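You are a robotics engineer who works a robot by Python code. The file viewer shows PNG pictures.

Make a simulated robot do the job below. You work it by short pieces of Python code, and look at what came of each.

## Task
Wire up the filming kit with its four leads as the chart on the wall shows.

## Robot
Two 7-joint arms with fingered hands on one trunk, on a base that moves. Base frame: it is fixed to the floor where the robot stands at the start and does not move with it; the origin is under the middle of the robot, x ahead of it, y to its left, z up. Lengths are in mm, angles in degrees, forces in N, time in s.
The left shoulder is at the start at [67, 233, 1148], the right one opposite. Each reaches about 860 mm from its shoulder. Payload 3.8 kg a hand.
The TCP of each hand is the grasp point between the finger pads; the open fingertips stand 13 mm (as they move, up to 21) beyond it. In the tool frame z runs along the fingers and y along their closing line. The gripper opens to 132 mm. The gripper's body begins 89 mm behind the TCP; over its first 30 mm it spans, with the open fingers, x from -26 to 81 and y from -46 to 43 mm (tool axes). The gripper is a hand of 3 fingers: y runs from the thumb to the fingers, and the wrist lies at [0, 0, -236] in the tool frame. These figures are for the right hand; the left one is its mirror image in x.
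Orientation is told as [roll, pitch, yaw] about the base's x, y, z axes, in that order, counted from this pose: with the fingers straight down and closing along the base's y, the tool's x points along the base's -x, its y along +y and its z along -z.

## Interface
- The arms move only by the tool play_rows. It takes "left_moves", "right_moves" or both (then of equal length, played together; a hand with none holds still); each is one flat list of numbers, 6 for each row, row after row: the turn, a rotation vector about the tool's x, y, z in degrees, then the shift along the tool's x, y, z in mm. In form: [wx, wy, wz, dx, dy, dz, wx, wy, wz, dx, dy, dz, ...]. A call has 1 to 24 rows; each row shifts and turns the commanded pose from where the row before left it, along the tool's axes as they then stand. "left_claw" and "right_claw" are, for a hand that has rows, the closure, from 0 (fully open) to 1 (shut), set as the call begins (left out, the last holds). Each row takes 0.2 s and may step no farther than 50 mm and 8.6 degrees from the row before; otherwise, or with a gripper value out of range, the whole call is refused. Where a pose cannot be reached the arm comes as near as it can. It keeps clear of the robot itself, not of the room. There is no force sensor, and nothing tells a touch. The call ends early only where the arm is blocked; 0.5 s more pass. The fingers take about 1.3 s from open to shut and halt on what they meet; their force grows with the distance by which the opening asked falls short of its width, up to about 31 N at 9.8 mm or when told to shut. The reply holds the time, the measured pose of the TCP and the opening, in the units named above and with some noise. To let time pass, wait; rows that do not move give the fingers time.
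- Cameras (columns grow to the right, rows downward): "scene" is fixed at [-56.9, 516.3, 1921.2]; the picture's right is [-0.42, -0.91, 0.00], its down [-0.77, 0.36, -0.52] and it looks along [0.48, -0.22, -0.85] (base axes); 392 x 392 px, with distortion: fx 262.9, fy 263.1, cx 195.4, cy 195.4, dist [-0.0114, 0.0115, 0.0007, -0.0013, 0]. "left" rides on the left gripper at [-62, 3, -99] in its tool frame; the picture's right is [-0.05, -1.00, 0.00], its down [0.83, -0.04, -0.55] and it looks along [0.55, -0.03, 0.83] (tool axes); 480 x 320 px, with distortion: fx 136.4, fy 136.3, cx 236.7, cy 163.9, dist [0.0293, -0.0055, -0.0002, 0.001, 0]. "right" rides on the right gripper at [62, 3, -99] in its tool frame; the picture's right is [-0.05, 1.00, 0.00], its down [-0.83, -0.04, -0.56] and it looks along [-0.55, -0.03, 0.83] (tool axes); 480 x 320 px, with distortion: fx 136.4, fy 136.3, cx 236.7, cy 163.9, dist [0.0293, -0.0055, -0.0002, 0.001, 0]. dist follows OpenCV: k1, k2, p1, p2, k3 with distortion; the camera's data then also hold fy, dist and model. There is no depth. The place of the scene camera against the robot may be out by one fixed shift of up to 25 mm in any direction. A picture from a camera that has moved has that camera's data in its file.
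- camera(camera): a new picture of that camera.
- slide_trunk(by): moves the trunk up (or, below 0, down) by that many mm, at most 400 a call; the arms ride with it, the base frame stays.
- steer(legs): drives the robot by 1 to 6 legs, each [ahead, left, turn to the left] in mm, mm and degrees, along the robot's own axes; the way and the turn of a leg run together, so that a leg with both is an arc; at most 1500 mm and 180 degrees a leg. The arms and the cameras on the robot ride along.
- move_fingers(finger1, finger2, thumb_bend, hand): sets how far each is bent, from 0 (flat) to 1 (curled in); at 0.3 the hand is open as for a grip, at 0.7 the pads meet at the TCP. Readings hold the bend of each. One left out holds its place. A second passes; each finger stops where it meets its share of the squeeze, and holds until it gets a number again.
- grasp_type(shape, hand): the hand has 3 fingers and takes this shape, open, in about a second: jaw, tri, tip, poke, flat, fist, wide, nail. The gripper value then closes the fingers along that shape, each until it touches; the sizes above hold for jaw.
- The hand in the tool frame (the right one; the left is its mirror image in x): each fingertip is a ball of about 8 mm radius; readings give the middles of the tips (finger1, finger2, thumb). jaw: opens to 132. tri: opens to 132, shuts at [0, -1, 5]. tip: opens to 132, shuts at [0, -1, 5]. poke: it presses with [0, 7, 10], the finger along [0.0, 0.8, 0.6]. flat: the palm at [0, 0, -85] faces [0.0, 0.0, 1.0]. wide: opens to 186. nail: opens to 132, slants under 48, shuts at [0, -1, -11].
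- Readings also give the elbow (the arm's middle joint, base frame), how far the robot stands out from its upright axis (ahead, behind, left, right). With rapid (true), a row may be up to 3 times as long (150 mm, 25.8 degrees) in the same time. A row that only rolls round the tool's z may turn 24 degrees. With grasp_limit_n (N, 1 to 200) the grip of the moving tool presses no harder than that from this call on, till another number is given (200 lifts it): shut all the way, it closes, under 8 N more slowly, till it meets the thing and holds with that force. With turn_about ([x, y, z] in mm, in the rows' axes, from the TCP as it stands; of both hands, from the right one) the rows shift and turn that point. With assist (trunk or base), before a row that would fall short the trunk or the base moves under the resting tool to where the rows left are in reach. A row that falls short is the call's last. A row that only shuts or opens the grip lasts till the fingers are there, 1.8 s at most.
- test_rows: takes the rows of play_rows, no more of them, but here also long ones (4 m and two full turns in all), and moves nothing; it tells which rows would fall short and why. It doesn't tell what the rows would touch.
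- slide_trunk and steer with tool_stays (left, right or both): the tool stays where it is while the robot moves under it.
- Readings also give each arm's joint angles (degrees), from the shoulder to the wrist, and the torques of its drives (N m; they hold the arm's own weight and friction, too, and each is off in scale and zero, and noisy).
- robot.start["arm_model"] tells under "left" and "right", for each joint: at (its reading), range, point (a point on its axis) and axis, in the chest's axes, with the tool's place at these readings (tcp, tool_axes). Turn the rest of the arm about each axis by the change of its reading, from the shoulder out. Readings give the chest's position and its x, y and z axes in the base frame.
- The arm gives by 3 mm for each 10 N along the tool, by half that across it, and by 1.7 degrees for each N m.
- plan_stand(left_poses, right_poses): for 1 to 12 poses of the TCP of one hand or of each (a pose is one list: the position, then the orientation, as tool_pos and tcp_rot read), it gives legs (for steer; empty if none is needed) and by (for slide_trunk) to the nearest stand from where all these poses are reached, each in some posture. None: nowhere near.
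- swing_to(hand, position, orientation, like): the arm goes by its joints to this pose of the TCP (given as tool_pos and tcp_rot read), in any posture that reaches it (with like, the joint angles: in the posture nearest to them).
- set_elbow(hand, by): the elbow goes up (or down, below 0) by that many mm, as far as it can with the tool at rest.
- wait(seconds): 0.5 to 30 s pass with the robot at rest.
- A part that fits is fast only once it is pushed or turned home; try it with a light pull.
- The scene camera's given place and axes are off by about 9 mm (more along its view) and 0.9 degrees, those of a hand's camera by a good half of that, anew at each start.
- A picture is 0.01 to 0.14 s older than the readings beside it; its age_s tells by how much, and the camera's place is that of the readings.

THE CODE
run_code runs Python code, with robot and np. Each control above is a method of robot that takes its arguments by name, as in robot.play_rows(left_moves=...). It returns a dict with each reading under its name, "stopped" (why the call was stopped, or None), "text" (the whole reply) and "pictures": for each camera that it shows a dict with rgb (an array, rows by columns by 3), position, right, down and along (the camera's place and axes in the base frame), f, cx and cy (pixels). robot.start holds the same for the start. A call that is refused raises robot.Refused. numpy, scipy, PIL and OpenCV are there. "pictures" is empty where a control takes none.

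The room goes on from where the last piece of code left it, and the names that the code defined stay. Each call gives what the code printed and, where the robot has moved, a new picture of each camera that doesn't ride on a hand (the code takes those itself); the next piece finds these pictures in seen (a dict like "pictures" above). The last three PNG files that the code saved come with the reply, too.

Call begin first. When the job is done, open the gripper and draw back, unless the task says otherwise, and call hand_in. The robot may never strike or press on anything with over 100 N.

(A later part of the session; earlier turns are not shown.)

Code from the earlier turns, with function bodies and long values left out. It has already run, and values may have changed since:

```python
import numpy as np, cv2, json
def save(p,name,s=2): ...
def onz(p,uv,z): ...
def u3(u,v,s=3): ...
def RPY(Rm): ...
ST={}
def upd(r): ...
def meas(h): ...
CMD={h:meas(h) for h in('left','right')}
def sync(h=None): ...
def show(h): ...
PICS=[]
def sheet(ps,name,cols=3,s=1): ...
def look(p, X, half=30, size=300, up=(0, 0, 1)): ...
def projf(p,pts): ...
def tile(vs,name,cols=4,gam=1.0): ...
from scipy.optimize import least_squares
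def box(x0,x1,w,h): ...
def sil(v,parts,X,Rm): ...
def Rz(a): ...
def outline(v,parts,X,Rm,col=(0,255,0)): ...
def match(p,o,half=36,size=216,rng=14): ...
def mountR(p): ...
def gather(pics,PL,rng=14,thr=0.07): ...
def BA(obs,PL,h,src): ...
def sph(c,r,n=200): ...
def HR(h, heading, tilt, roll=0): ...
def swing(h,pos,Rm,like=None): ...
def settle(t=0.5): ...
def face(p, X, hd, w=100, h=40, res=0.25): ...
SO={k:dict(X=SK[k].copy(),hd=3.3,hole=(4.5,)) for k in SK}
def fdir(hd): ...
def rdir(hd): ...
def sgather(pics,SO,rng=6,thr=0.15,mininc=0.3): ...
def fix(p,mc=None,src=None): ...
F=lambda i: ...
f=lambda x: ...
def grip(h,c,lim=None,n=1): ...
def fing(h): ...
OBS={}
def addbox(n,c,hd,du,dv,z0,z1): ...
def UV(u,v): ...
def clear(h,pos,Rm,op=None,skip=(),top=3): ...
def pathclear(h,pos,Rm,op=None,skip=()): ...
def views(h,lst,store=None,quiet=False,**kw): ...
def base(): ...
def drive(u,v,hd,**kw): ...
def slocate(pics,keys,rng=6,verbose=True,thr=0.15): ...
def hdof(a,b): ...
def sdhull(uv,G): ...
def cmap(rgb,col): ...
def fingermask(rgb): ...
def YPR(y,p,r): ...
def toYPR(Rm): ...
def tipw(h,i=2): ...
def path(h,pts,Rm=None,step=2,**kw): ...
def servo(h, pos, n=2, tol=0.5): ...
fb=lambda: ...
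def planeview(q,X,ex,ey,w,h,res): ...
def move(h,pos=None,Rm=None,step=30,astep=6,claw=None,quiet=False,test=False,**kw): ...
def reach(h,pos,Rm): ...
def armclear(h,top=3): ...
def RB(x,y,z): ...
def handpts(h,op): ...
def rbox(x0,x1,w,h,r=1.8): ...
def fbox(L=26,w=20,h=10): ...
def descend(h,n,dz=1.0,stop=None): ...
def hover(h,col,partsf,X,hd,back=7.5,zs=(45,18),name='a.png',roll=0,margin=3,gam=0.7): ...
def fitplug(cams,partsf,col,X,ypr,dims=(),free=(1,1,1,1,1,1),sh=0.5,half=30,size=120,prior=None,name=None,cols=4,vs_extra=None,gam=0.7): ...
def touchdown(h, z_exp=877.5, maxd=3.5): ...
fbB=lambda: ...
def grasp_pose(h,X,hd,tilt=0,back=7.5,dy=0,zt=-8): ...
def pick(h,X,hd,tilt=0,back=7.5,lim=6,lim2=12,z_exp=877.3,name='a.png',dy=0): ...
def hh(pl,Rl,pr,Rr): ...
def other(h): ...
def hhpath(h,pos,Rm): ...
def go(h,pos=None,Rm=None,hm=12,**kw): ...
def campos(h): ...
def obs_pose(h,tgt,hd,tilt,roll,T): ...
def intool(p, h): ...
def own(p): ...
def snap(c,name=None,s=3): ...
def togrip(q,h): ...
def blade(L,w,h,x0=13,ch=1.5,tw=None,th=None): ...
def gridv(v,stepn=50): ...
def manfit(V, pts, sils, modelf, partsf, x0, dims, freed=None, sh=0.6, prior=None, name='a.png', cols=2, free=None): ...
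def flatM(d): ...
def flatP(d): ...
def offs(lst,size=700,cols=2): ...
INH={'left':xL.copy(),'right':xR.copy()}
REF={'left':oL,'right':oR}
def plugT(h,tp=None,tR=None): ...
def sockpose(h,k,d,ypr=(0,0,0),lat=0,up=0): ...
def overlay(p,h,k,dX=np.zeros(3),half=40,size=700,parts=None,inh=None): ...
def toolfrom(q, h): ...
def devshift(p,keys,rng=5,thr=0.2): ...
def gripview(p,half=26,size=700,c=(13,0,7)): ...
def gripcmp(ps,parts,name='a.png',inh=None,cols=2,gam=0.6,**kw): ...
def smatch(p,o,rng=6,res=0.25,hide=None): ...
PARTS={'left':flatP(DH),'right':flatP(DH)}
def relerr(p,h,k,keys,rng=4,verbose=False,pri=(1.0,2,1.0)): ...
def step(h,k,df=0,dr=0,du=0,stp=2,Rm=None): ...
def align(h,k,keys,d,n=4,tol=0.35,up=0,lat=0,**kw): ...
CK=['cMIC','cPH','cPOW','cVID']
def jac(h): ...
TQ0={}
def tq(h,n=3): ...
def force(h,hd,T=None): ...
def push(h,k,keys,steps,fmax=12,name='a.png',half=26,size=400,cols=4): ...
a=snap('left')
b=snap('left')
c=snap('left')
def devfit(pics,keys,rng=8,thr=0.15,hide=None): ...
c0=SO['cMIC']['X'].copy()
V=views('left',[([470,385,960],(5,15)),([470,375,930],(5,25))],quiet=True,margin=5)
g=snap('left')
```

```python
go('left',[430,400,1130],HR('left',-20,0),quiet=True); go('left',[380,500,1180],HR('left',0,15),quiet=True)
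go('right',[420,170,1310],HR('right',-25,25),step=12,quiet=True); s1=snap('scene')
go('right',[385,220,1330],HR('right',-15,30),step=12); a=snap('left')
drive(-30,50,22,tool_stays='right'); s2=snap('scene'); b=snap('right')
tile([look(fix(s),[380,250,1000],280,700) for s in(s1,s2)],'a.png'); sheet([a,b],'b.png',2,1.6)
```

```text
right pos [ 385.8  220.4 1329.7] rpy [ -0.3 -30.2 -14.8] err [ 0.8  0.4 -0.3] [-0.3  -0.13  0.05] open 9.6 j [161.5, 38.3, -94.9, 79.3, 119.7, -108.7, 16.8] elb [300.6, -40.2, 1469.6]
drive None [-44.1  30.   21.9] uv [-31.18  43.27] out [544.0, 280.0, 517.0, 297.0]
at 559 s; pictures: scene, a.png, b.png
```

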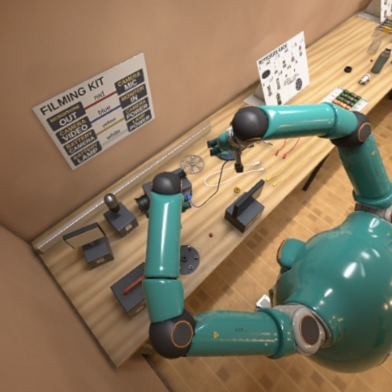

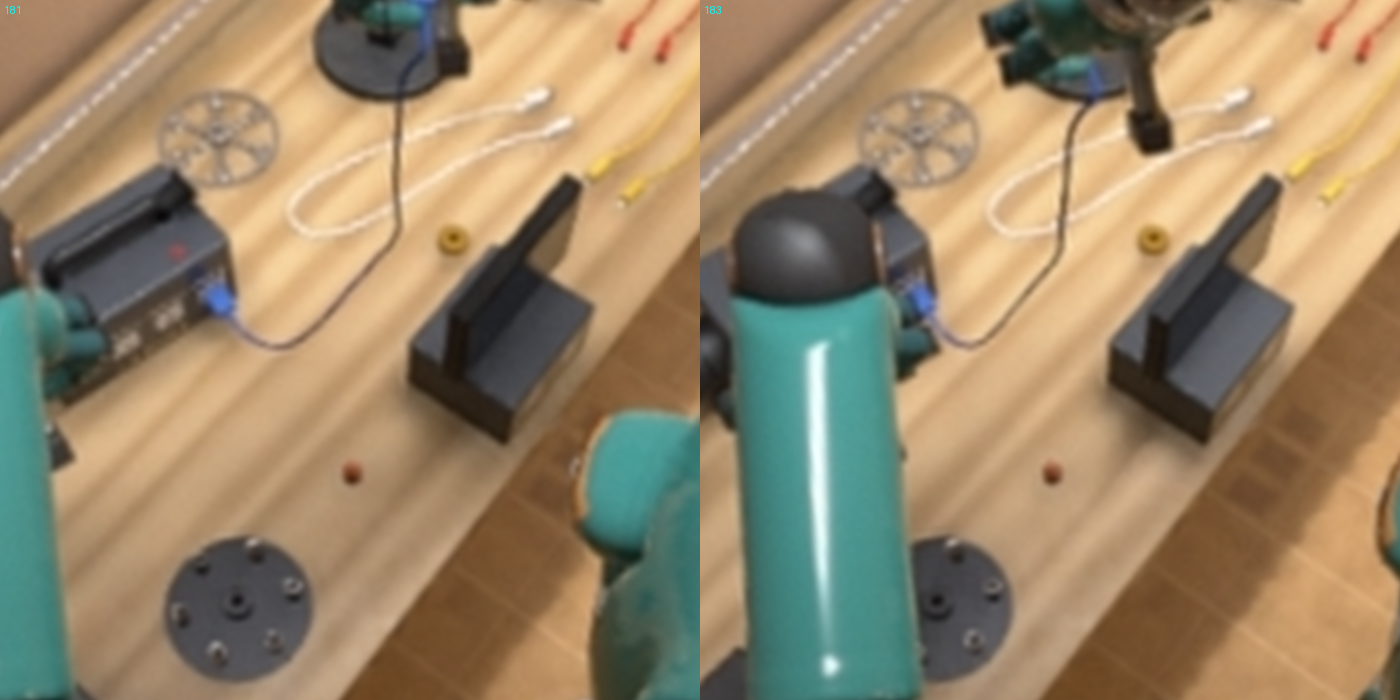

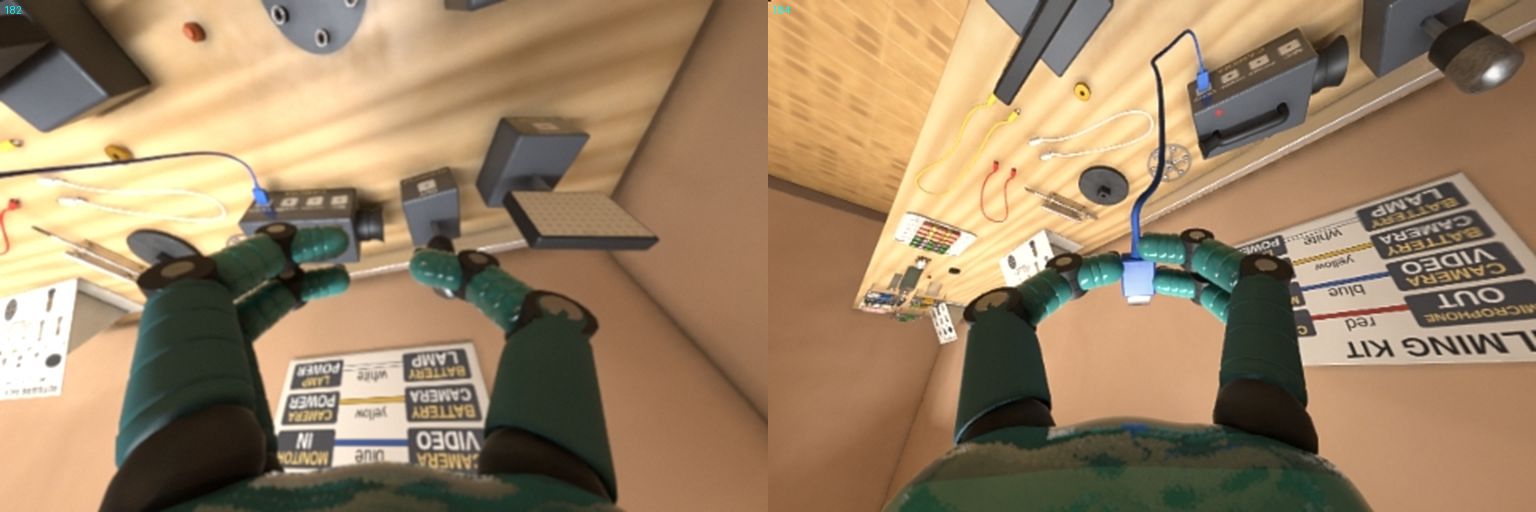

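```python
go('right',[310,240,1290],HR('right',-25,30),step=10,quiet=True)
drive(-100,20,20,tool_stays='right')
go('right',[235,205,1220],HR('right',-35,25),step=10,quiet=True); s1=snap('scene')
drive(-170,0,20,tool_stays='right'); show('left')
go('right',[180,150,1100],HR('right',-35,10),step=10); s2=snap('scene'); a=snap('left'); b=snap('right')
tile([look(fix(s),[330,220,950],280,700) for s in(s1,s2)],'a.png'); sheet([a,b],'b.png',2,1.6)
```

```text
drive None [-103.3  -10.2   20.6] uv [-100.56   25.75] out [544.0, 280.0, 517.0, 312.0]
drive None [-155.3  -58.2   19.7] uv [-165.84   -1.57] out [544.0, 280.0, 518.0, 313.0]
left pos [ 249.1  324.5 1179.7] rpy [  0.2  15.3 174.1] err [0. 0. 0.] [0. 0. 0.] open 28.5 j [130.5, 76.0, -86.4, 93.8, 113.1, -88.1, -68.8] elb [-76.4, 440.0, 1330.7]
Traceback (most recent call last):
  File "code86", line 5, in <module>
    go('right',[180,150,1100],HR('right',-35,10),step=10); s2=snap('scene'); a=snap('left'); b=snap('right')
    ~~^^^^^^^^^^^^^^^^^^^^^^^^^^^^^^^^^^^^^^^^^^^^^^^^^^^
  File "code69", line 16, in go
    if d<hm: raise RuntimeError('hands too near %.1f'%d)
             ^^^^^^^^^^^^^^^^^^^^^^^^^^^^^^^^^^^^^^^^^^^
RuntimeError: hands too near -14.9
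at 571 s; pictures: scene
```

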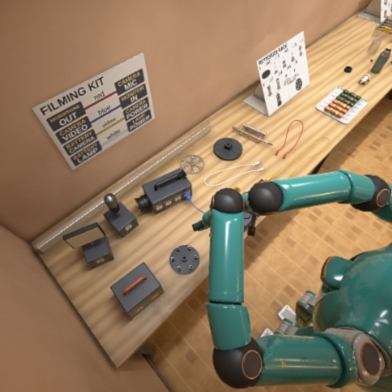

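```python
show('right'); print(ST['left_joint torques'],ST['right_joint torques'])
move('left',CMD['left'][0]+[20,150,0],step=15); print(ST['left_joint torques'],ST['right_joint torques']); show('right')
def drive(u,v,hd,**kw):
    b=base(); t=np.r_[UV(u,v),0]; d=Rz(-b[2])@(t-np.r_[b[:2],0]); legs=[]
    stays=kw.get('tool_stays'); worst=1e9; wo=1e9
    for f_ in np.linspace(0,1,9):
        o1=np.r_[b[:2],0]+(t-np.r_[b[:2],0])*min(1,2*f_); Rr=Rz((hd-b[2])*max(0,2*f_-1)); T={}
        for h in('left','right'):
            p,Rm=meas(h); T[h]=(p,Rm) if stays in(h,'both') else (o1+Rr@(p-np.r_[b[:2],0]),Rr@Rm)
            if stays not in(h,'both'): wo=min(wo,clear(h,*T[h])[0][0])
        worst=min(worst,hh(*T['left'],*T['right']))
    if worst<15 or wo<15: raise RuntimeError('drive too near: hands %.0f things %.0f'%(worst,wo))
    if np.hypot(*d[:2])>3: legs.append([float(d[0]),float(d[1]),0.])
    if abs(hd-b[2])>0.5: legs.append([0.,0.,float(hd-b[2])])
    r=upd(robot.steer(legs=legs,**kw)); sync()
    b=base(); print('drive',r['stopped'],b,'uv',(Rz(-20)@np.r_[b[:2],0])[:2],'arms',armclear('left')[0],armclear('right')[0])
go('right',[180,150,1100],HR('right',-35,10),step=10); s2=snap('scene'); a=snap('left'); b=snap('right')
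tile([look(fix(s),[330,220,950],280,700) for s in(s1,s2)],'a.png'); sheet([a,b],'b.png',2,1.6); gripcmp([REF['right'],b],PARTS['right'],'c.png',size=500)
```

```text
right pos [ 236.1  203.9 1217.6] rpy [  0.1 -25.  -35.1] err [0. 0. 0.] [0. 0. 0.] open 9.2 j [150.4, 2.8, -96.8, 33.8, 116.6, -111.3, 20.6] elb [97.0, -21.5, 1355.1]
[13.55, -0.88, 5.6, -2.67, 0.28, 0.63, 0.24] [12.73, 8.51, 2.88, -4.36, -0.12, 0.45, -0.26]
left pos [ 269.2  473.6 1179.7] rpy [  0.3  15.3 174.1] err [ 0.1 -0.9  0. ] [-0.1   0.01 -0.03] open 29.3 j [125.0, 76.0, -87.6, 66.6, 111.1, -92.4, -96.6] elb [-77.7, 450.8, 1308.6]
[14.52, 0.02, 4.51, -1.84, -0.08, 0.33, 0.27] [12.68, 9.75, 2.15, -4.64, -0.49, -0.06, -0.1]
right pos [ 236.2  203.9 1217.5] rpy [  0.1 -25.  -35.1] err [ 0.1  0.  -0.1] [0. 0. 0.] open 9.2 j [150.7, 2.9, -96.7, 33.9, 116.6, -111.5, 20.7] elb [98.2, -19.7, 1352.5]
right pos [ 179.6  150.3 1100.4] rpy [ -0.1 -10.2 -35. ] err [-0.4  0.3  0.4] [-0.2  -0.11 -0.02] open 9.1 j [140.3, 25.2, -92.4, 85.4, 121.8, -86.5, 48.1] elb [186.0, -118.9, 1375.1]
at 577 s; pictures: scene, a.png, b.png, c.png
```

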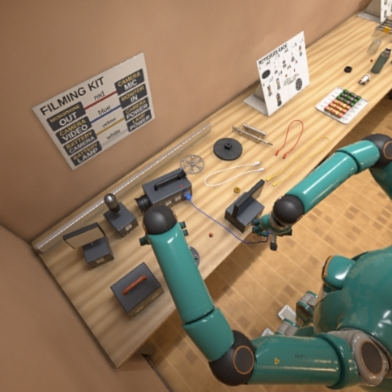

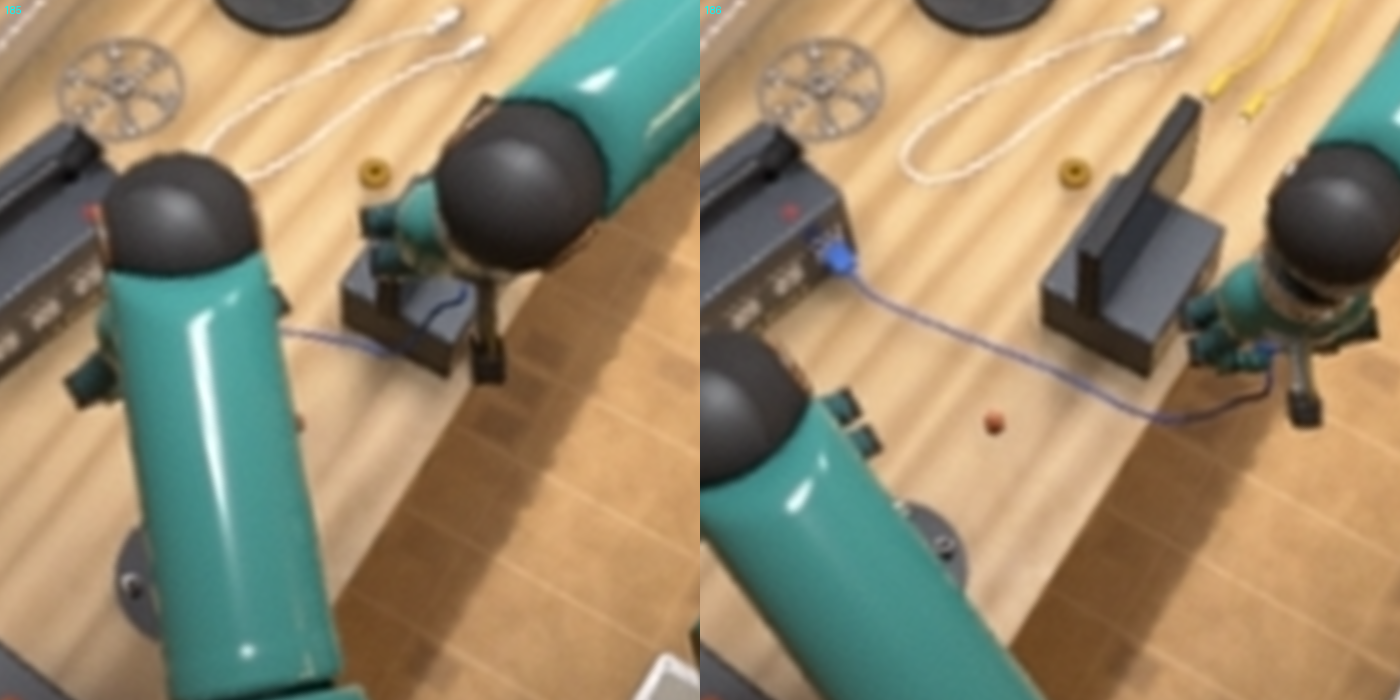

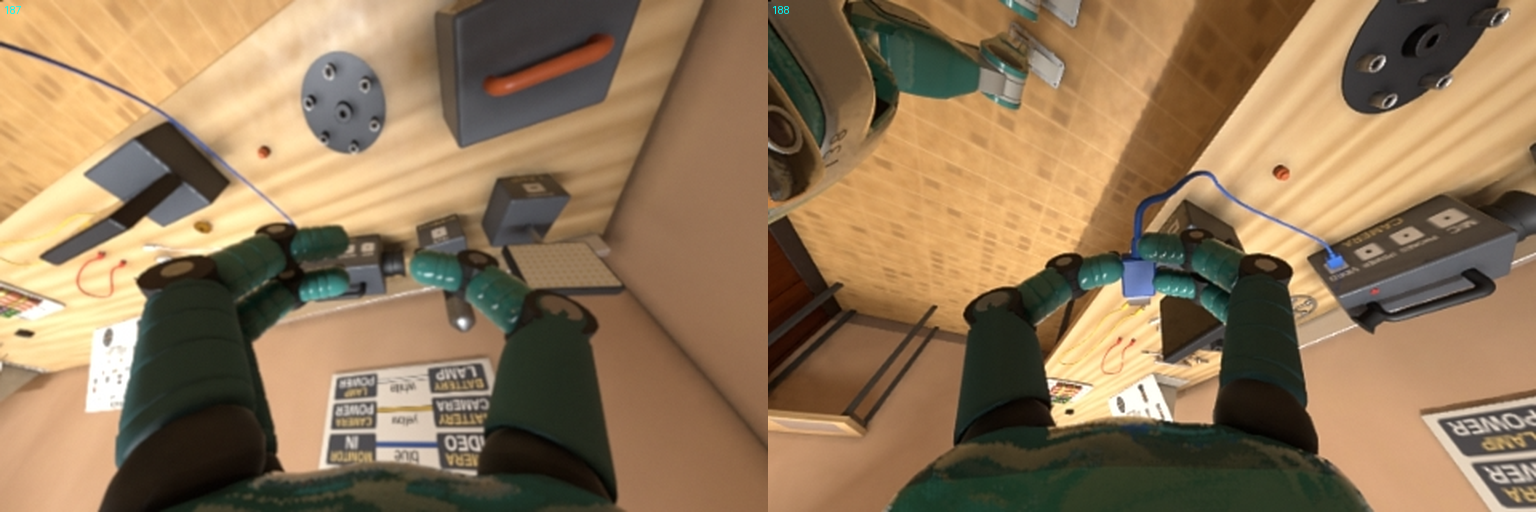

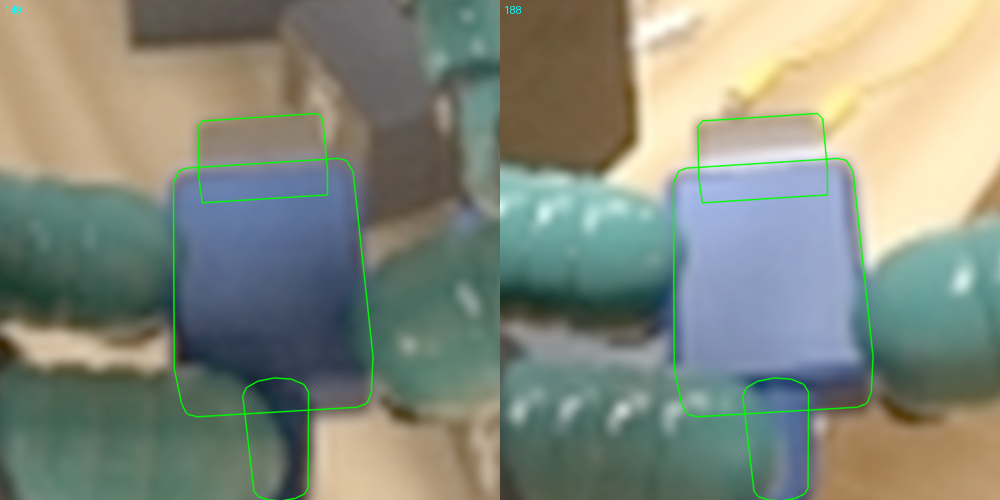

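```python
INH['right'][1]+=0.25
for k in('monIN','monOUT'): SO[k]['hd']=20.7
MK=['monIN','monOUT']
print(clear('right',*sockpose('right','monIN',-9,ypr=(0,-1.5,0)),top=4))
p,Rm=sockpose('right','monIN',30,ypr=(0,-1.5,0)); print(p,RPY(Rm))
go('right',[175,120,1000],HR('right',-10,0),step=10,quiet=True); s1=snap('scene')
go('right',p-40*fdir(20)+[0,0,10],Rm,step=8,quiet=True); go('right',p,Rm,step=8); settle(); s2=snap('scene'); a=snap('right')
e,dX,ang=relerr(a,'right','monIN',MK,verbose=True); print(armclear('right'))
tile([look(fix(s),[330,220,900],220,700) for s in(s1,s2)],'a.png'); tile([overlay(a,'right','monIN',dX,parts=PARTS['right'],half=50)],'b.png'); save(a,'c.png',2)
```

```text
[(2.6, 'mon'), (3.8, 'screen'), (40.7, 'bench'), (121.4, 'orange')]
[235.66  98.23 917.47] [ 3.45  2.94 23.78]
right pos [235.3  99.2 918. ] rpy [ 3.6  2.6 23.7] err [-0.36  0.97  0.53] [ 0.27 -0.25 -0.09] open 9.1 j [112.6, 36.6, -93.1, 97.4, 104.6, -69.5, -13.6] elb [278.6, -196.4, 1235.1]
   monIN 0.031 0.0 [-0.2   0.18]
   monOUT 0.105 0.21 [-0.71 -0.11]
pic 191 tip fwd/right/up [-30.47  -1.34   0.66] ang [ 0.11 -1.74  0.07] dX(f,r,u) [ 0.09 -0.2   0.1 ] ['monIN']
[(64, 'screen'), (161, 'mon'), (226, 'bench')]
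at 584 s; pictures: scene, a.png, b.png, c.png
```

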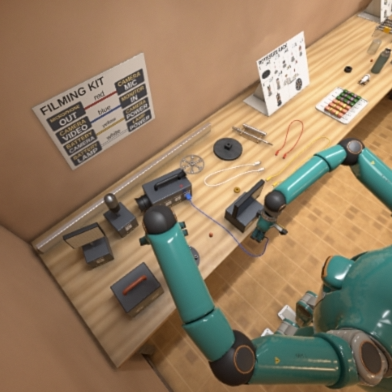

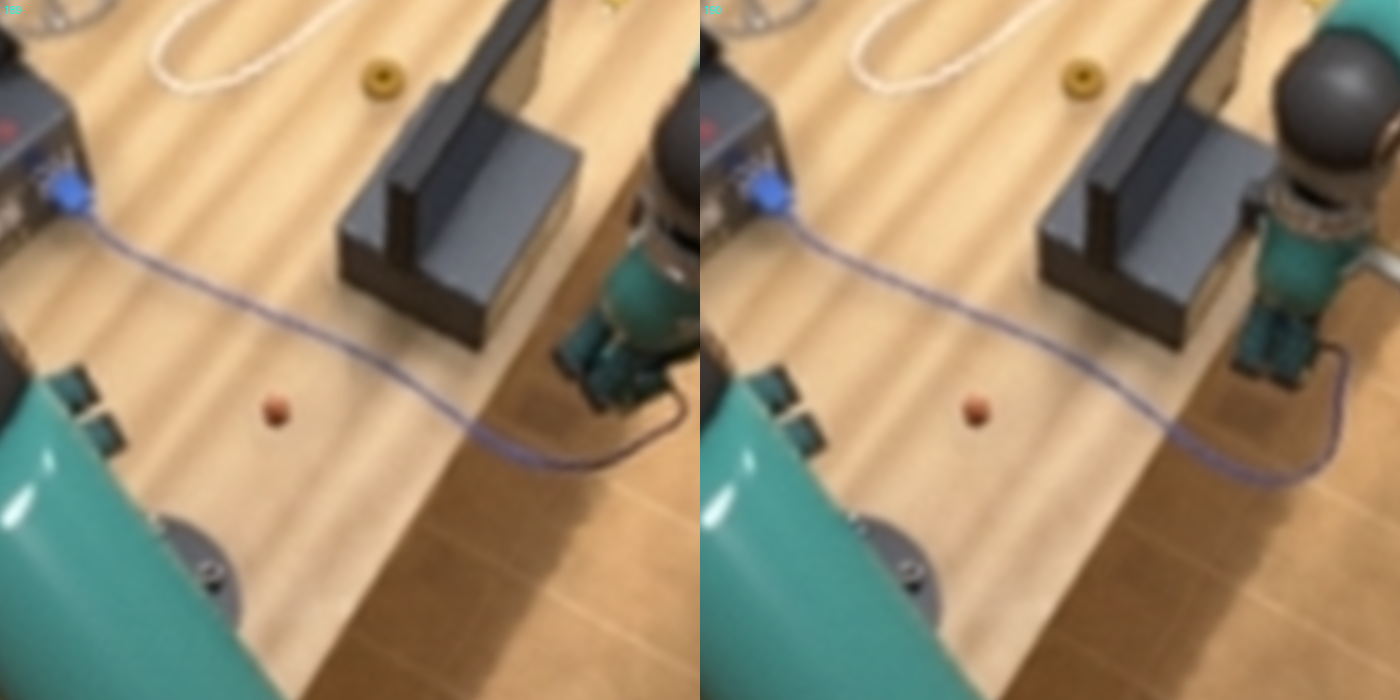

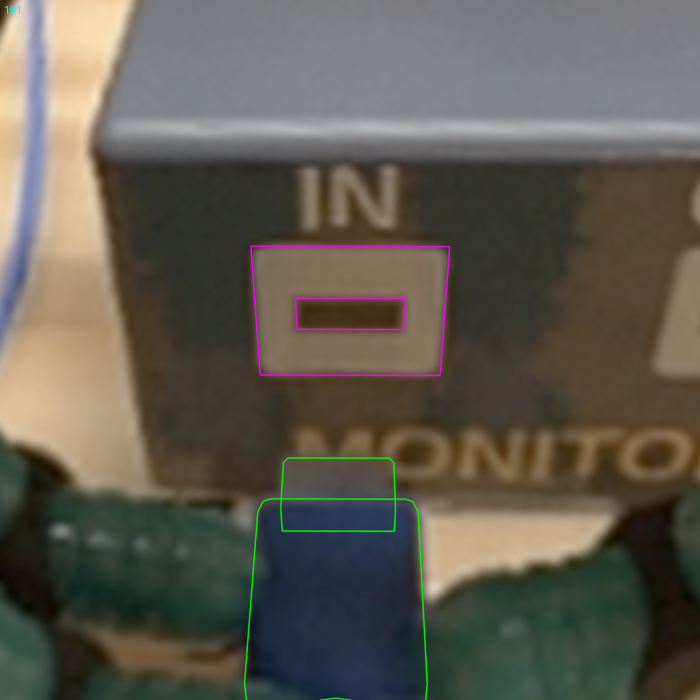

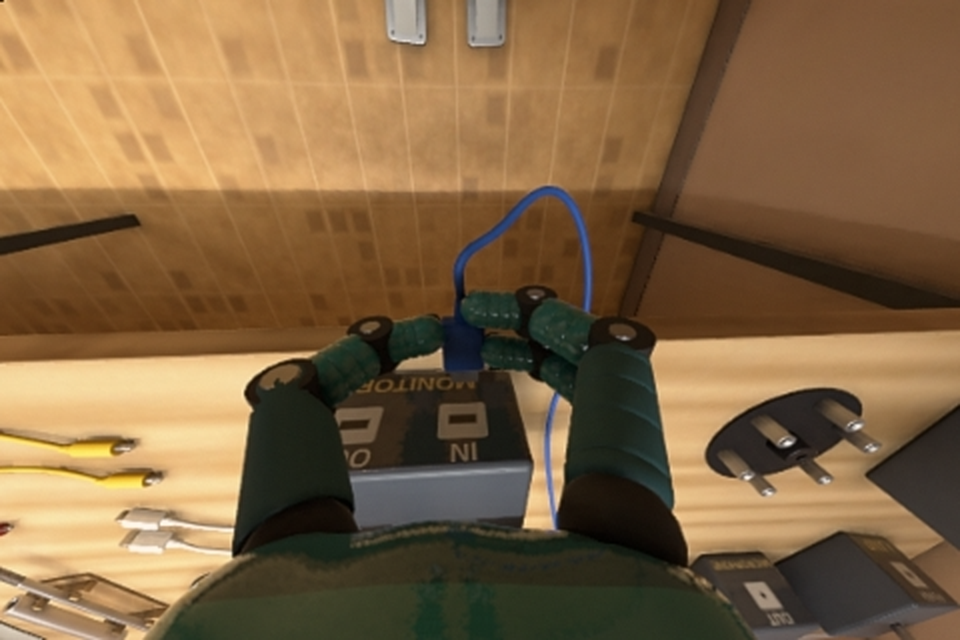

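```python
grip('left',0.95); settle(1)
Rb=HR('left',200.7,6,22); hdm=20.7
Pb=SO['monIN']['X']+125*fdir(hdm)+5*rdir(hdm); Pb[2]=920
print(clear('left',Pb,Rb),hh(Pb,Rb,*sockpose('right','monIN',-9)))
go('left',[400,330,1160],HR('left',100,0),quiet=True)
go('left',[440,210,1130],Rb,step=20); print(armclear('left'))
go('left',Pb+[0,0,80],step=15); print(armclear('left'))
go('left',Pb,step=10); print(armclear('left'),clear('left',*meas('left'))); a=snap('left','a.png',2)
```

```text
[(15.9, 'mon'), (19.7, 'screen'), (30.8, 'bench')] 66.09085072844002
Traceback (most recent call last):
  File "code89", line 5, in <module>
    go('left',[400,330,1160],HR('left',100,0),quiet=True)
    ~~^^^^^^^^^^^^^^^^^^^^^^^^^^^^^^^^^^^^^^^^^^^^^^^^^^^
  File "code69", line 17, in go
    return _go(h,pos,Rm,**kw)
  File "code36", line 32, in go
    if not ok: raise RuntimeError(t)
               ^^^^^^^^^^^^^^^^^^^^^
RuntimeError: left hand would fall short: row 16, 17, 18 (row 16: the arm is stretched; short by 9.0 mm and 5.0 degrees; no clear posture reaches the last pose from here; it does with the base 100.0 mm ahead and 0.0 to the left; it does with the tool turned by [25.0, -17.0, 0.0] degrees about the base axes; with assist the robot looks for a place from which the rows are in reach)
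left fingertips at the last pose, as now bent (base frame): [[413.0, 320.0, 1171.0], [409.0, 344.0, 1171.0], [387.0, 328.0, 1172.0]]
at 587 s; pictures: scene
```

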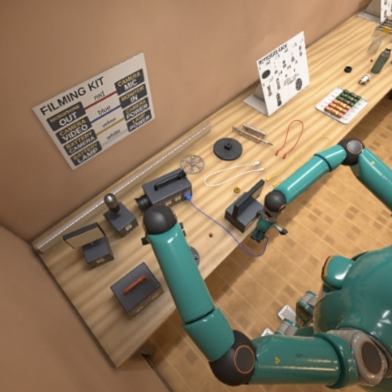

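```python
drive(-85,0,20,tool_stays='right'); show('right')
go('left',[390,330,1130],HR('left',100,0),quiet=True)
go('left',[430,230,1090],Rb,step=20); print(armclear('left'))
go('left',Pb+[0,0,80],step=15); print(armclear('left'))
go('left',Pb,step=10); print(armclear('left'),clear('left',*meas('left'))); a=snap('left','a.png',2)
```

```text
drive None [-79.6 -32.7  19.7] uv [-85.98  -3.5 ] arms (198, 'wallL') (62, 'screen')
right pos [237.2 100.7 917.4] rpy [ 3.5  2.7 23.9] err [0. 0. 0.] [0. 0. 0.] open 9.1 j [115.3, 38.2, -94.5, 114.2, 100.9, -65.1, 1.9] elb [350.5, -173.4, 1259.8]
left pos [ 428.4  229.7 1090.6] rpy [-22.1   5.7  18.6] err [-1.6 -0.3  0.6] [-0.03  0.13  0.15] open 6.7 j [124.0, 46.3, -102.6, 61.2, 142.2, -79.5, 122.9] elb [124.5, 377.6, 1306.1]
[(213, 'screen'), (264, 'camhandle'), (267, 'michead')]
left pos [ 409.7  158.1 1002.1] rpy [-22.1   5.6  18.5] err [-2.38 -0.09  2.1 ] [-0.    0.04  0.05] open 6.7 j [121.4, 44.0, -105.1, 77.3, 138.5, -62.0, 132.0] elb [140.8, 371.6, 1291.5]
[(110, 'screen'), (202, 'camhandle'), (224, 'cam')]
left pos [413.1 159.8 921.9] rpy [-22.    5.3  18.3] err [1.02 1.61 1.9 ] [ 0.19 -0.21 -0.16] open 6.6 j [113.9, 40.8, -107.0, 76.6, 135.2, -54.7, 129.9] elb [155.2, 374.3, 1244.6]
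[(51, 'screen'), (145, 'camhandle'), (154, 'mon')] [(17.5, 'mon'), (20.7, 'screen'), (32.8, 'bench')]
at 601 s; pictures: scene, a.png
```

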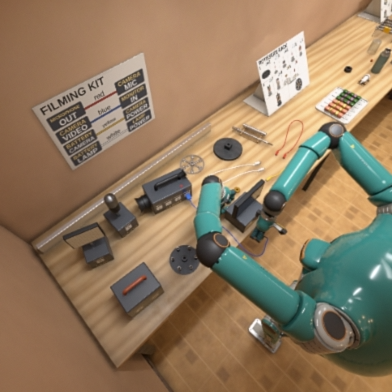

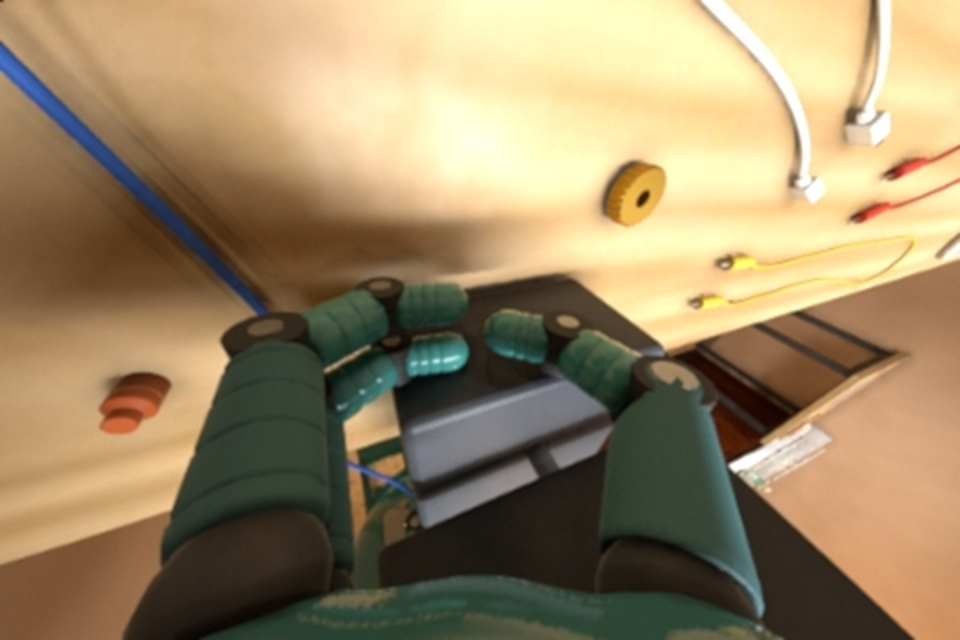

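```python
def feel(h,hd,maxd=35,fstop=2.0,st=1.5,first=0):
    TQ0[h]=tq(h,3); d=0
    if first: move(h,CMD[h][0]+first*fdir(hd),step=3,quiet=True); d+=first
    log=[]
    while d<maxd:
        move(h,CMD[h][0]+st*fdir(hd),quiet=True); d+=st; Fz=force(h,hd); log.append((d,round(float(Fz[0]),1)))
        if Fz[0]>fstop: break
    print(log,meas(h)[0]); return d
print(onz(fix(a),u3(565,274,2),880),(onz(fix(a),u3(565,274,2),880)-SO['monIN']['X'])@fdir(20.7))
feel('left',200.7,first=6)
a=snap('right'); e,dX,ang=relerr(a,'right','monIN',MK,verbose=True)
```

```text
[428.58  77.81 880.  ] 112.01991683059771
[(7.5, 3.4)] [407.8 157.9 921. ]
   monOUT 0.294 0.24 [ 0.97 -2.37]
no plate
pic 193 tip fwd/right/up [-28.31  -1.78   0.6 ] ang [ 0.02 -1.65 -0.03] dX(f,r,u) [0. 0. 0.] []
at 603 s; pictures: scene
```

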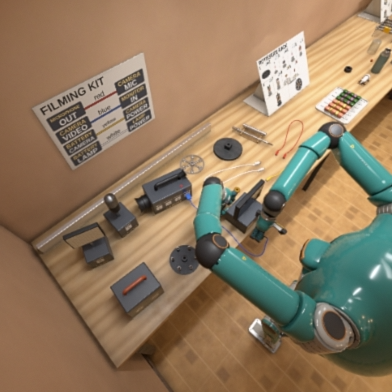

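```python
b=snap('left'); s=snap('scene')
tile([overlay(a,'right','monIN',parts=PARTS['right'],half=70)],'a.png'); save(b,'b.png',2); tile([look(fix(p),[330,120,920],170,700) for p in(PICS[190],s)],'c.png')
```

```text
at 603 s; pictures: a.png, b.png, c.png
```

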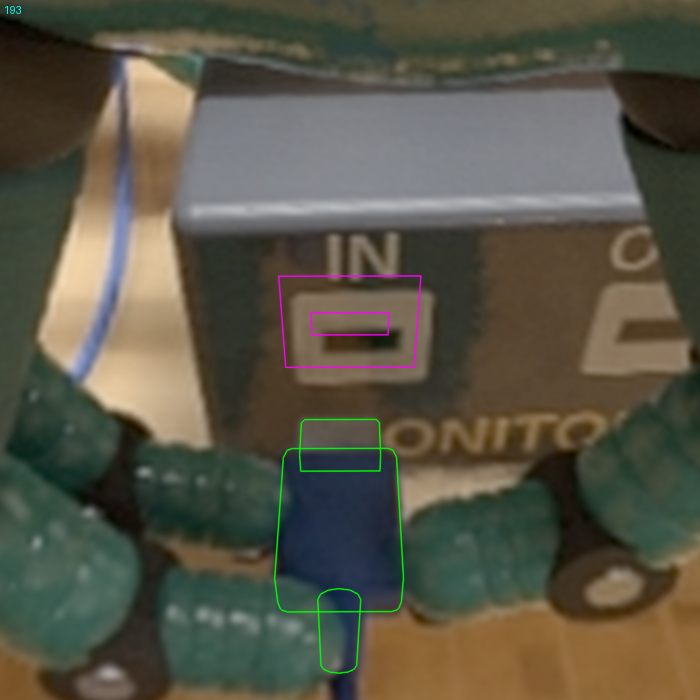

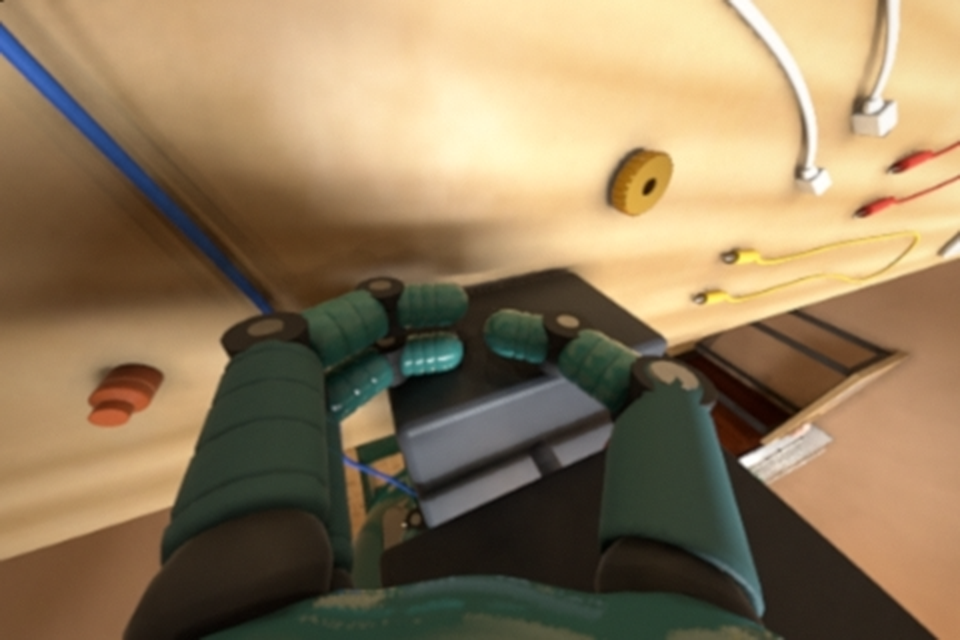

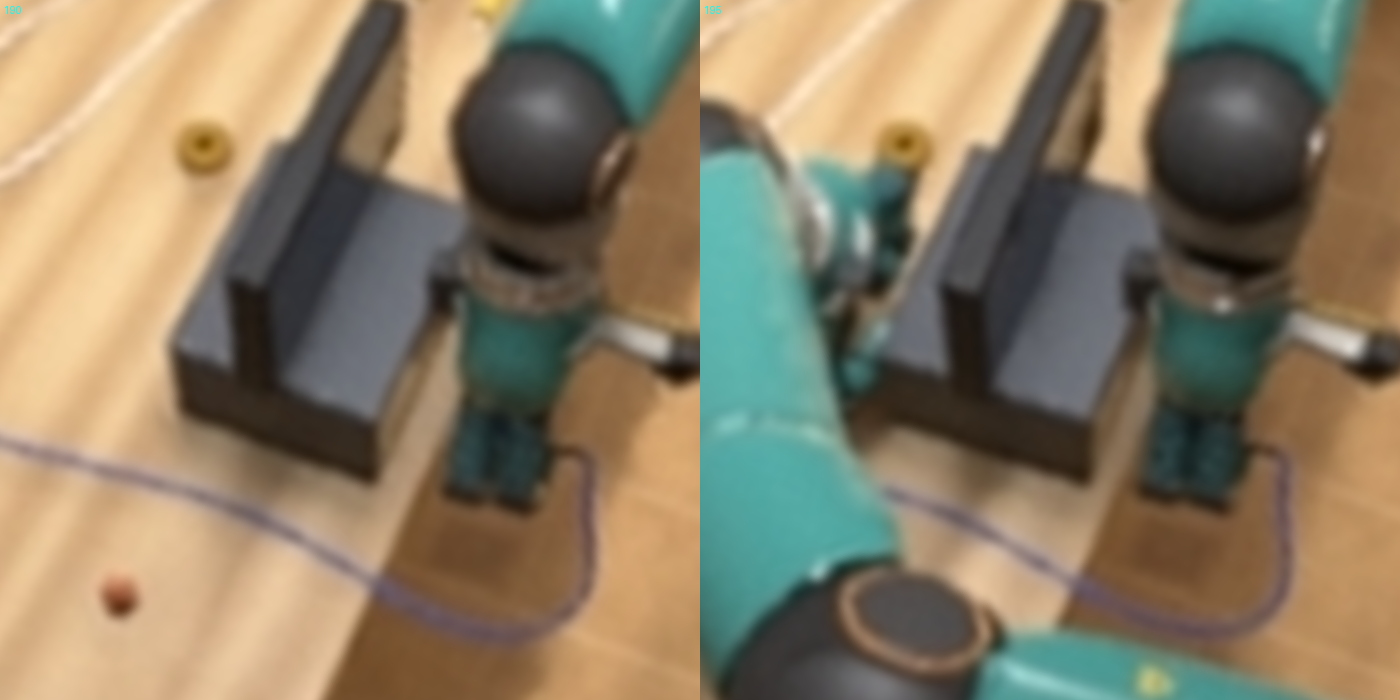

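```python
c0=SO['monOUT']['X'].copy()
for k in MK: SO[k]['X']=c0+Rz(3)@(SO[k]['X']-c0)+2*rdir(20.7); SO[k]['hd']+=3
p0=CMD['right'][0].copy(); V=[a]
for dv in(28*rdir(20.7)-10*fdir(20.7),30*rdir(20.7)-25*fdir(20.7)-[0,0,25]):
    go('right',p0+dv,step=8,quiet=True,margin=5); settle(); V.append(snap('right'))
devfit(V,MK,rng=5)
tile([face(fix(p),(SO['monIN']['X']+SO['monOUT']['X'])/2,SO['monIN']['hd'],80,45,0.25) for p in V],'a.png',2)
OBS['mon']['h'][0]=56; OBS['mon']['R']=Rz(SO['monIN']['hd']); OBS['mon']['c'][:2]=((SO['monIN']['X']+SO['monOUT']['X'])/2+55*fdir(SO['monIN']['hd']))[:2]; OBS['screen']['R']=OBS['mon']['R'].copy(); OBS['screen']['c'][:2]=OBS['mon']['c'][:2]; OBS['screen']['h'][0]=13
print(clear('right',*sockpose('right','monIN',-9,ypr=(0,-1.5,0)),top=4))
```

```text
[(193, 'monIN'), (196, 'monIN'), (196, 'monOUT'), (197, 'monIN'), (197, 'monOUT')] rms px 0.14610950600142059 {'monIN': array([288.91, 114.26, 924.11]), 'monOUT': array([312.78,  58.56, 924.22])} hd 23.16220020927536
[(0.8, 'mon'), (8.1, 'screen'), (41.7, 'bench'), (128.8, 'orange')]
at 607 s; pictures: scene, a.png
```

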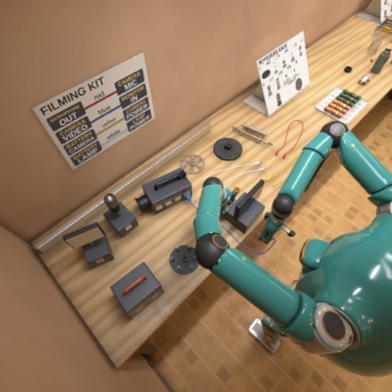

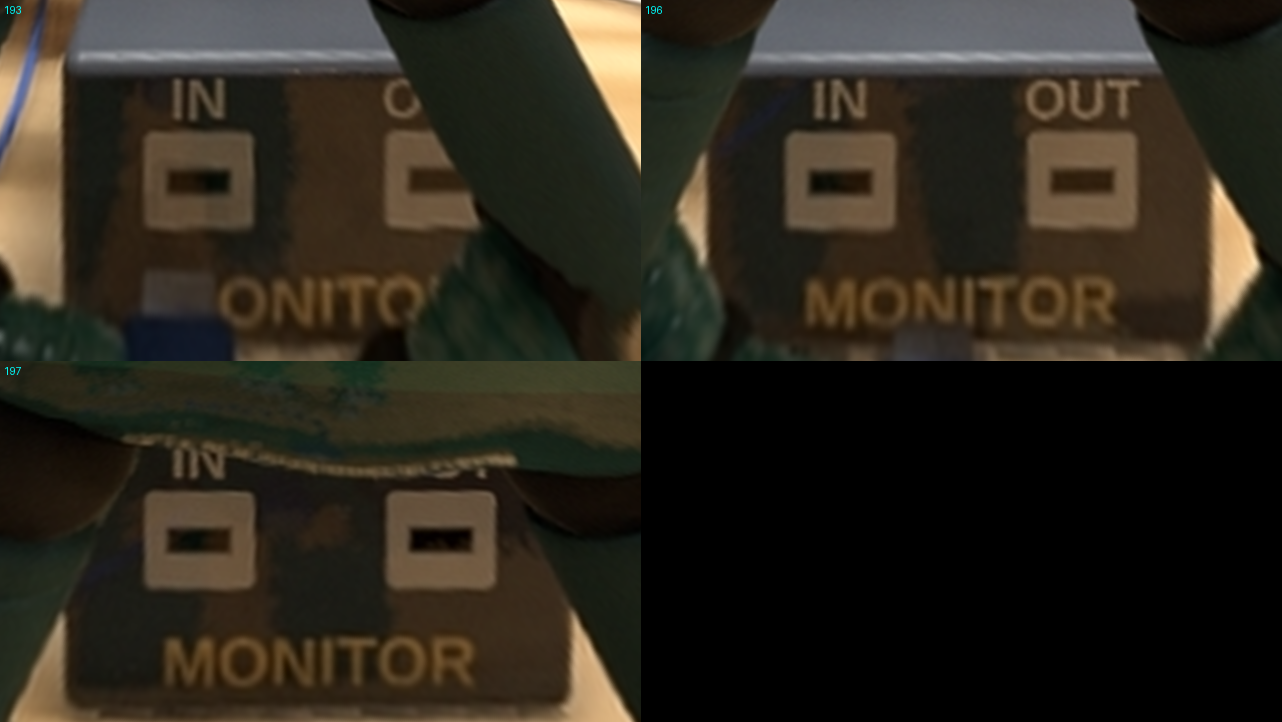

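```python
hdm=SO['monIN']['hd']
move('left',CMD['left'][0]+5*fdir(hdm),quiet=True,step=3)
lat=(meas('left')[0]-SO['monIN']['X'])@rdir(hdm); print(lat)
move('left',CMD['left'][0]+(24-lat)*rdir(hdm),HR('left',hdm+180,6,22),step=5,quiet=True)
feel('left',hdm+180,maxd=10,fstop=1.0,st=1.0)
p,Rm=sockpose('right','monIN',25,ypr=(0,-1.5,0)); go('right',p,Rm,step=8,margin=5,quiet=True)
a,e,dX=align('right','monIN',MK,15,n=2,verbose=True); v1=overlay(a,'right','monIN',dX,parts=PARTS['right'],half=30)
a,e,dX=align('right','monIN',MK,4,n=5); tile([v1,overlay(a,'right','monIN',dX,parts=PARTS['right'],half=30)],'a.png'); TQ0['right']=tq('right',3); print(armclear('right'),armclear('left'))
```

```text
5.823791785123576
[(1.0, 1.7)] [416.5 141.4 919.9]
   monIN 0.038 0.0 [0.41 0.07]
   monOUT 0.098 0.22 [-0.47  0.11]
pic 198 tip fwd/right/up [-26.2   -0.37   0.69] ang [ 0.04 -1.63  0.14] dX(f,r,u) [0.03 0.41 0.04] ['monIN']
   monIN 0.037 0.08 [-0.02 -0.92]
   monOUT 0.101 0.38 [-0.4  -0.91]
pic 199 tip fwd/right/up [-14.28   0.54  -0.19] ang [ 0.05 -1.63  0.05] dX(f,r,u) [-0.45 -0.01 -0.47] ['monIN']
pic 200 tip fwd/right/up [-14.34   0.48  -0.27] ang [ 0.05 -1.63  0.05] dX(f,r,u) [-0.47  0.05 -0.49] ['monIN']
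pic 201 tip fwd/right/up [-3.98  0.05  0.27] ang [ 0.06 -1.62  0.05] dX(f,r,u) [-0.    0.28 -0.  ] ['monIN']
[(48, 'screen'), (155, 'mon'), (224, 'bench')] [(50, 'screen'), (145, 'mon'), (146, 'camhandle')]
at 618 s; pictures: scene, a.png
```

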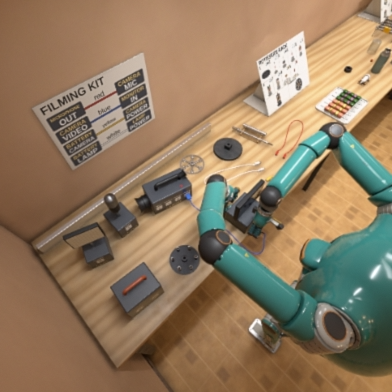

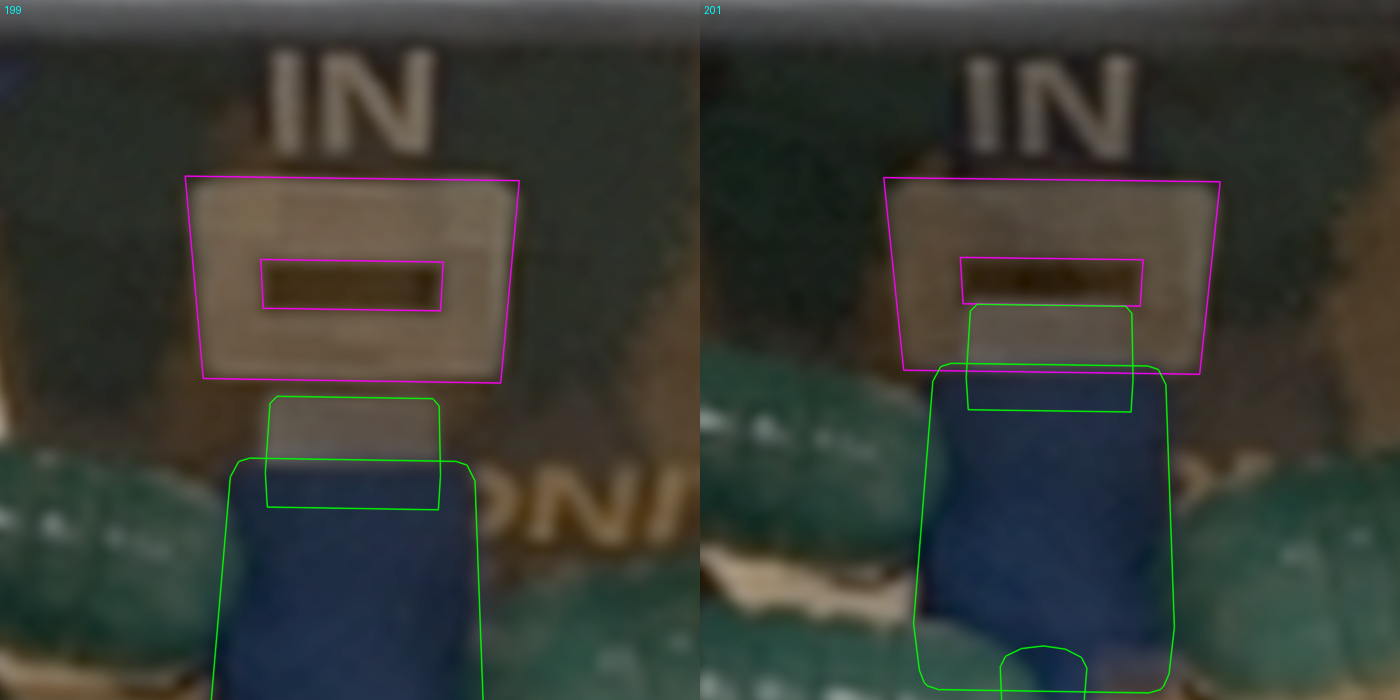

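```python
def push(h,k,keys,steps,fmax=12,name='a.png',half=26,size=400,cols=4,back=None,dmax=None):
    vs=[]; hd=SO[k]['hd']
    for s_ in steps:
        step(h,k,s_); p=snap(h); e,dX,ang=relerr(p,h,k,[k],rng=5,pri=(3,2,0.4)); Fz=force(h,hd)
        mv=(dX@fdir(hd))
        if abs(mv)>1.0:
            for kk in keys: SO[kk]['X']=SO[kk]['X']+mv*fdir(hd)
            dX=dX-mv*fdir(hd)
        print('    cmd-meas fwd %.1f'%((CMD[h][0]-meas(h)[0])@fdir(hd)),'F',Fz,'back',force(back,hd) if back else '','open',ST[h+'_opening'],'sock',SO[k]['X'])
        vs.append(overlay(p,h,k,dX,parts=PARTS[h],half=half,size=size))
        if Fz[0]>fmax or (dmax and e[0]>dmax): break
    tile(vs,name,cols); return p
TQ0['left']=tq('left',2)
a=push('right','monIN',MK,[2,2,1.5,1.5,1.5,1.5,1.5,1.5],fmax=9,back='left')
```

```text
pic 202 tip fwd/right/up [-2.08 -0.06  0.06] ang [ 0.04 -1.63  0.04] dX(f,r,u) [0.68 0.18 0.01] ['monIN']
    cmd-meas fwd -0.1 F [-0.01  0.45  0.14] back [ 0.02 -0.62  0.69] open 9.1 sock [288.91 114.26 924.11]
no plate
pic 203 tip fwd/right/up [ 0.24  0.09 -0.01] ang [ 0.05 -1.62  0.05] dX(f,r,u) [0. 0. 0.] []
    cmd-meas fwd -0.2 F [ 0.2   0.01 -0.35] back [-0.25 -0.51  0.55] open 9.1 sock [288.91 114.26 924.11]
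no plate
pic 204 tip fwd/right/up [1.14 0.57 0.01] ang [ 0.05 -1.54  0.05] dX(f,r,u) [0. 0. 0.] []
    cmd-meas fwd 0.5 F [0.97 0.8  0.93] back [-0.22 -0.26  0.01] open 8.8 sock [288.91 114.26 924.11]
no plate
pic 205 tip fwd/right/up [1.41 0.74 0.12] ang [-0.02 -1.54 -0.14] dX(f,r,u) [0. 0. 0.] []
    cmd-meas fwd 2.0 F [2.63 0.35 0.86] back [-0.78 -0.72  1.09] open 8.8 sock [288.91 114.26 924.11]
no plate
pic 206 tip fwd/right/up [2.15 0.45 0.53] ang [-0.01 -1.53 -0.13] dX(f,r,u) [0. 0. 0.] []
    cmd-meas fwd 3.1 F [3.72 0.6  1.98] back [-0.54 -0.31  0.75] open 8.7 sock [288.91 114.26 924.11]
no plate
pic 207 tip fwd/right/up [2.91 1.11 0.46] ang [ 0.06 -1.35 -0.06] dX(f,r,u) [0. 0. 0.] []
    cmd-meas fwd 3.7 F [6.17 0.13 1.18] back [-1.12 -0.2   0.68] open 8.8 sock [288.91 114.26 924.11]
no plate
pic 208 tip fwd/right/up [ 4.1  -0.11 -0.7 ] ang [ 0.05 -1.34 -0.06] dX(f,r,u) [0. 0. 0.] []
    cmd-meas fwd 3.4 F [ 7.65 -0.93  0.41] back [-1.58 -0.78  1.56] open 8.8 sock [288.91 114.26 924.11]
no plate
pic 209 tip fwd/right/up [ 4.45  0.35 -0.49] ang [ 0.05 -1.34 -0.06] dX(f,r,u) [0. 0. 0.] []
    cmd-meas fwd 4.6 F [8.35 0.45 0.47] back [-1.51 -0.87  1.76] open 8.8 sock [288.91 114.26 924.11]
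at 622 s; pictures: scene, a.png
```

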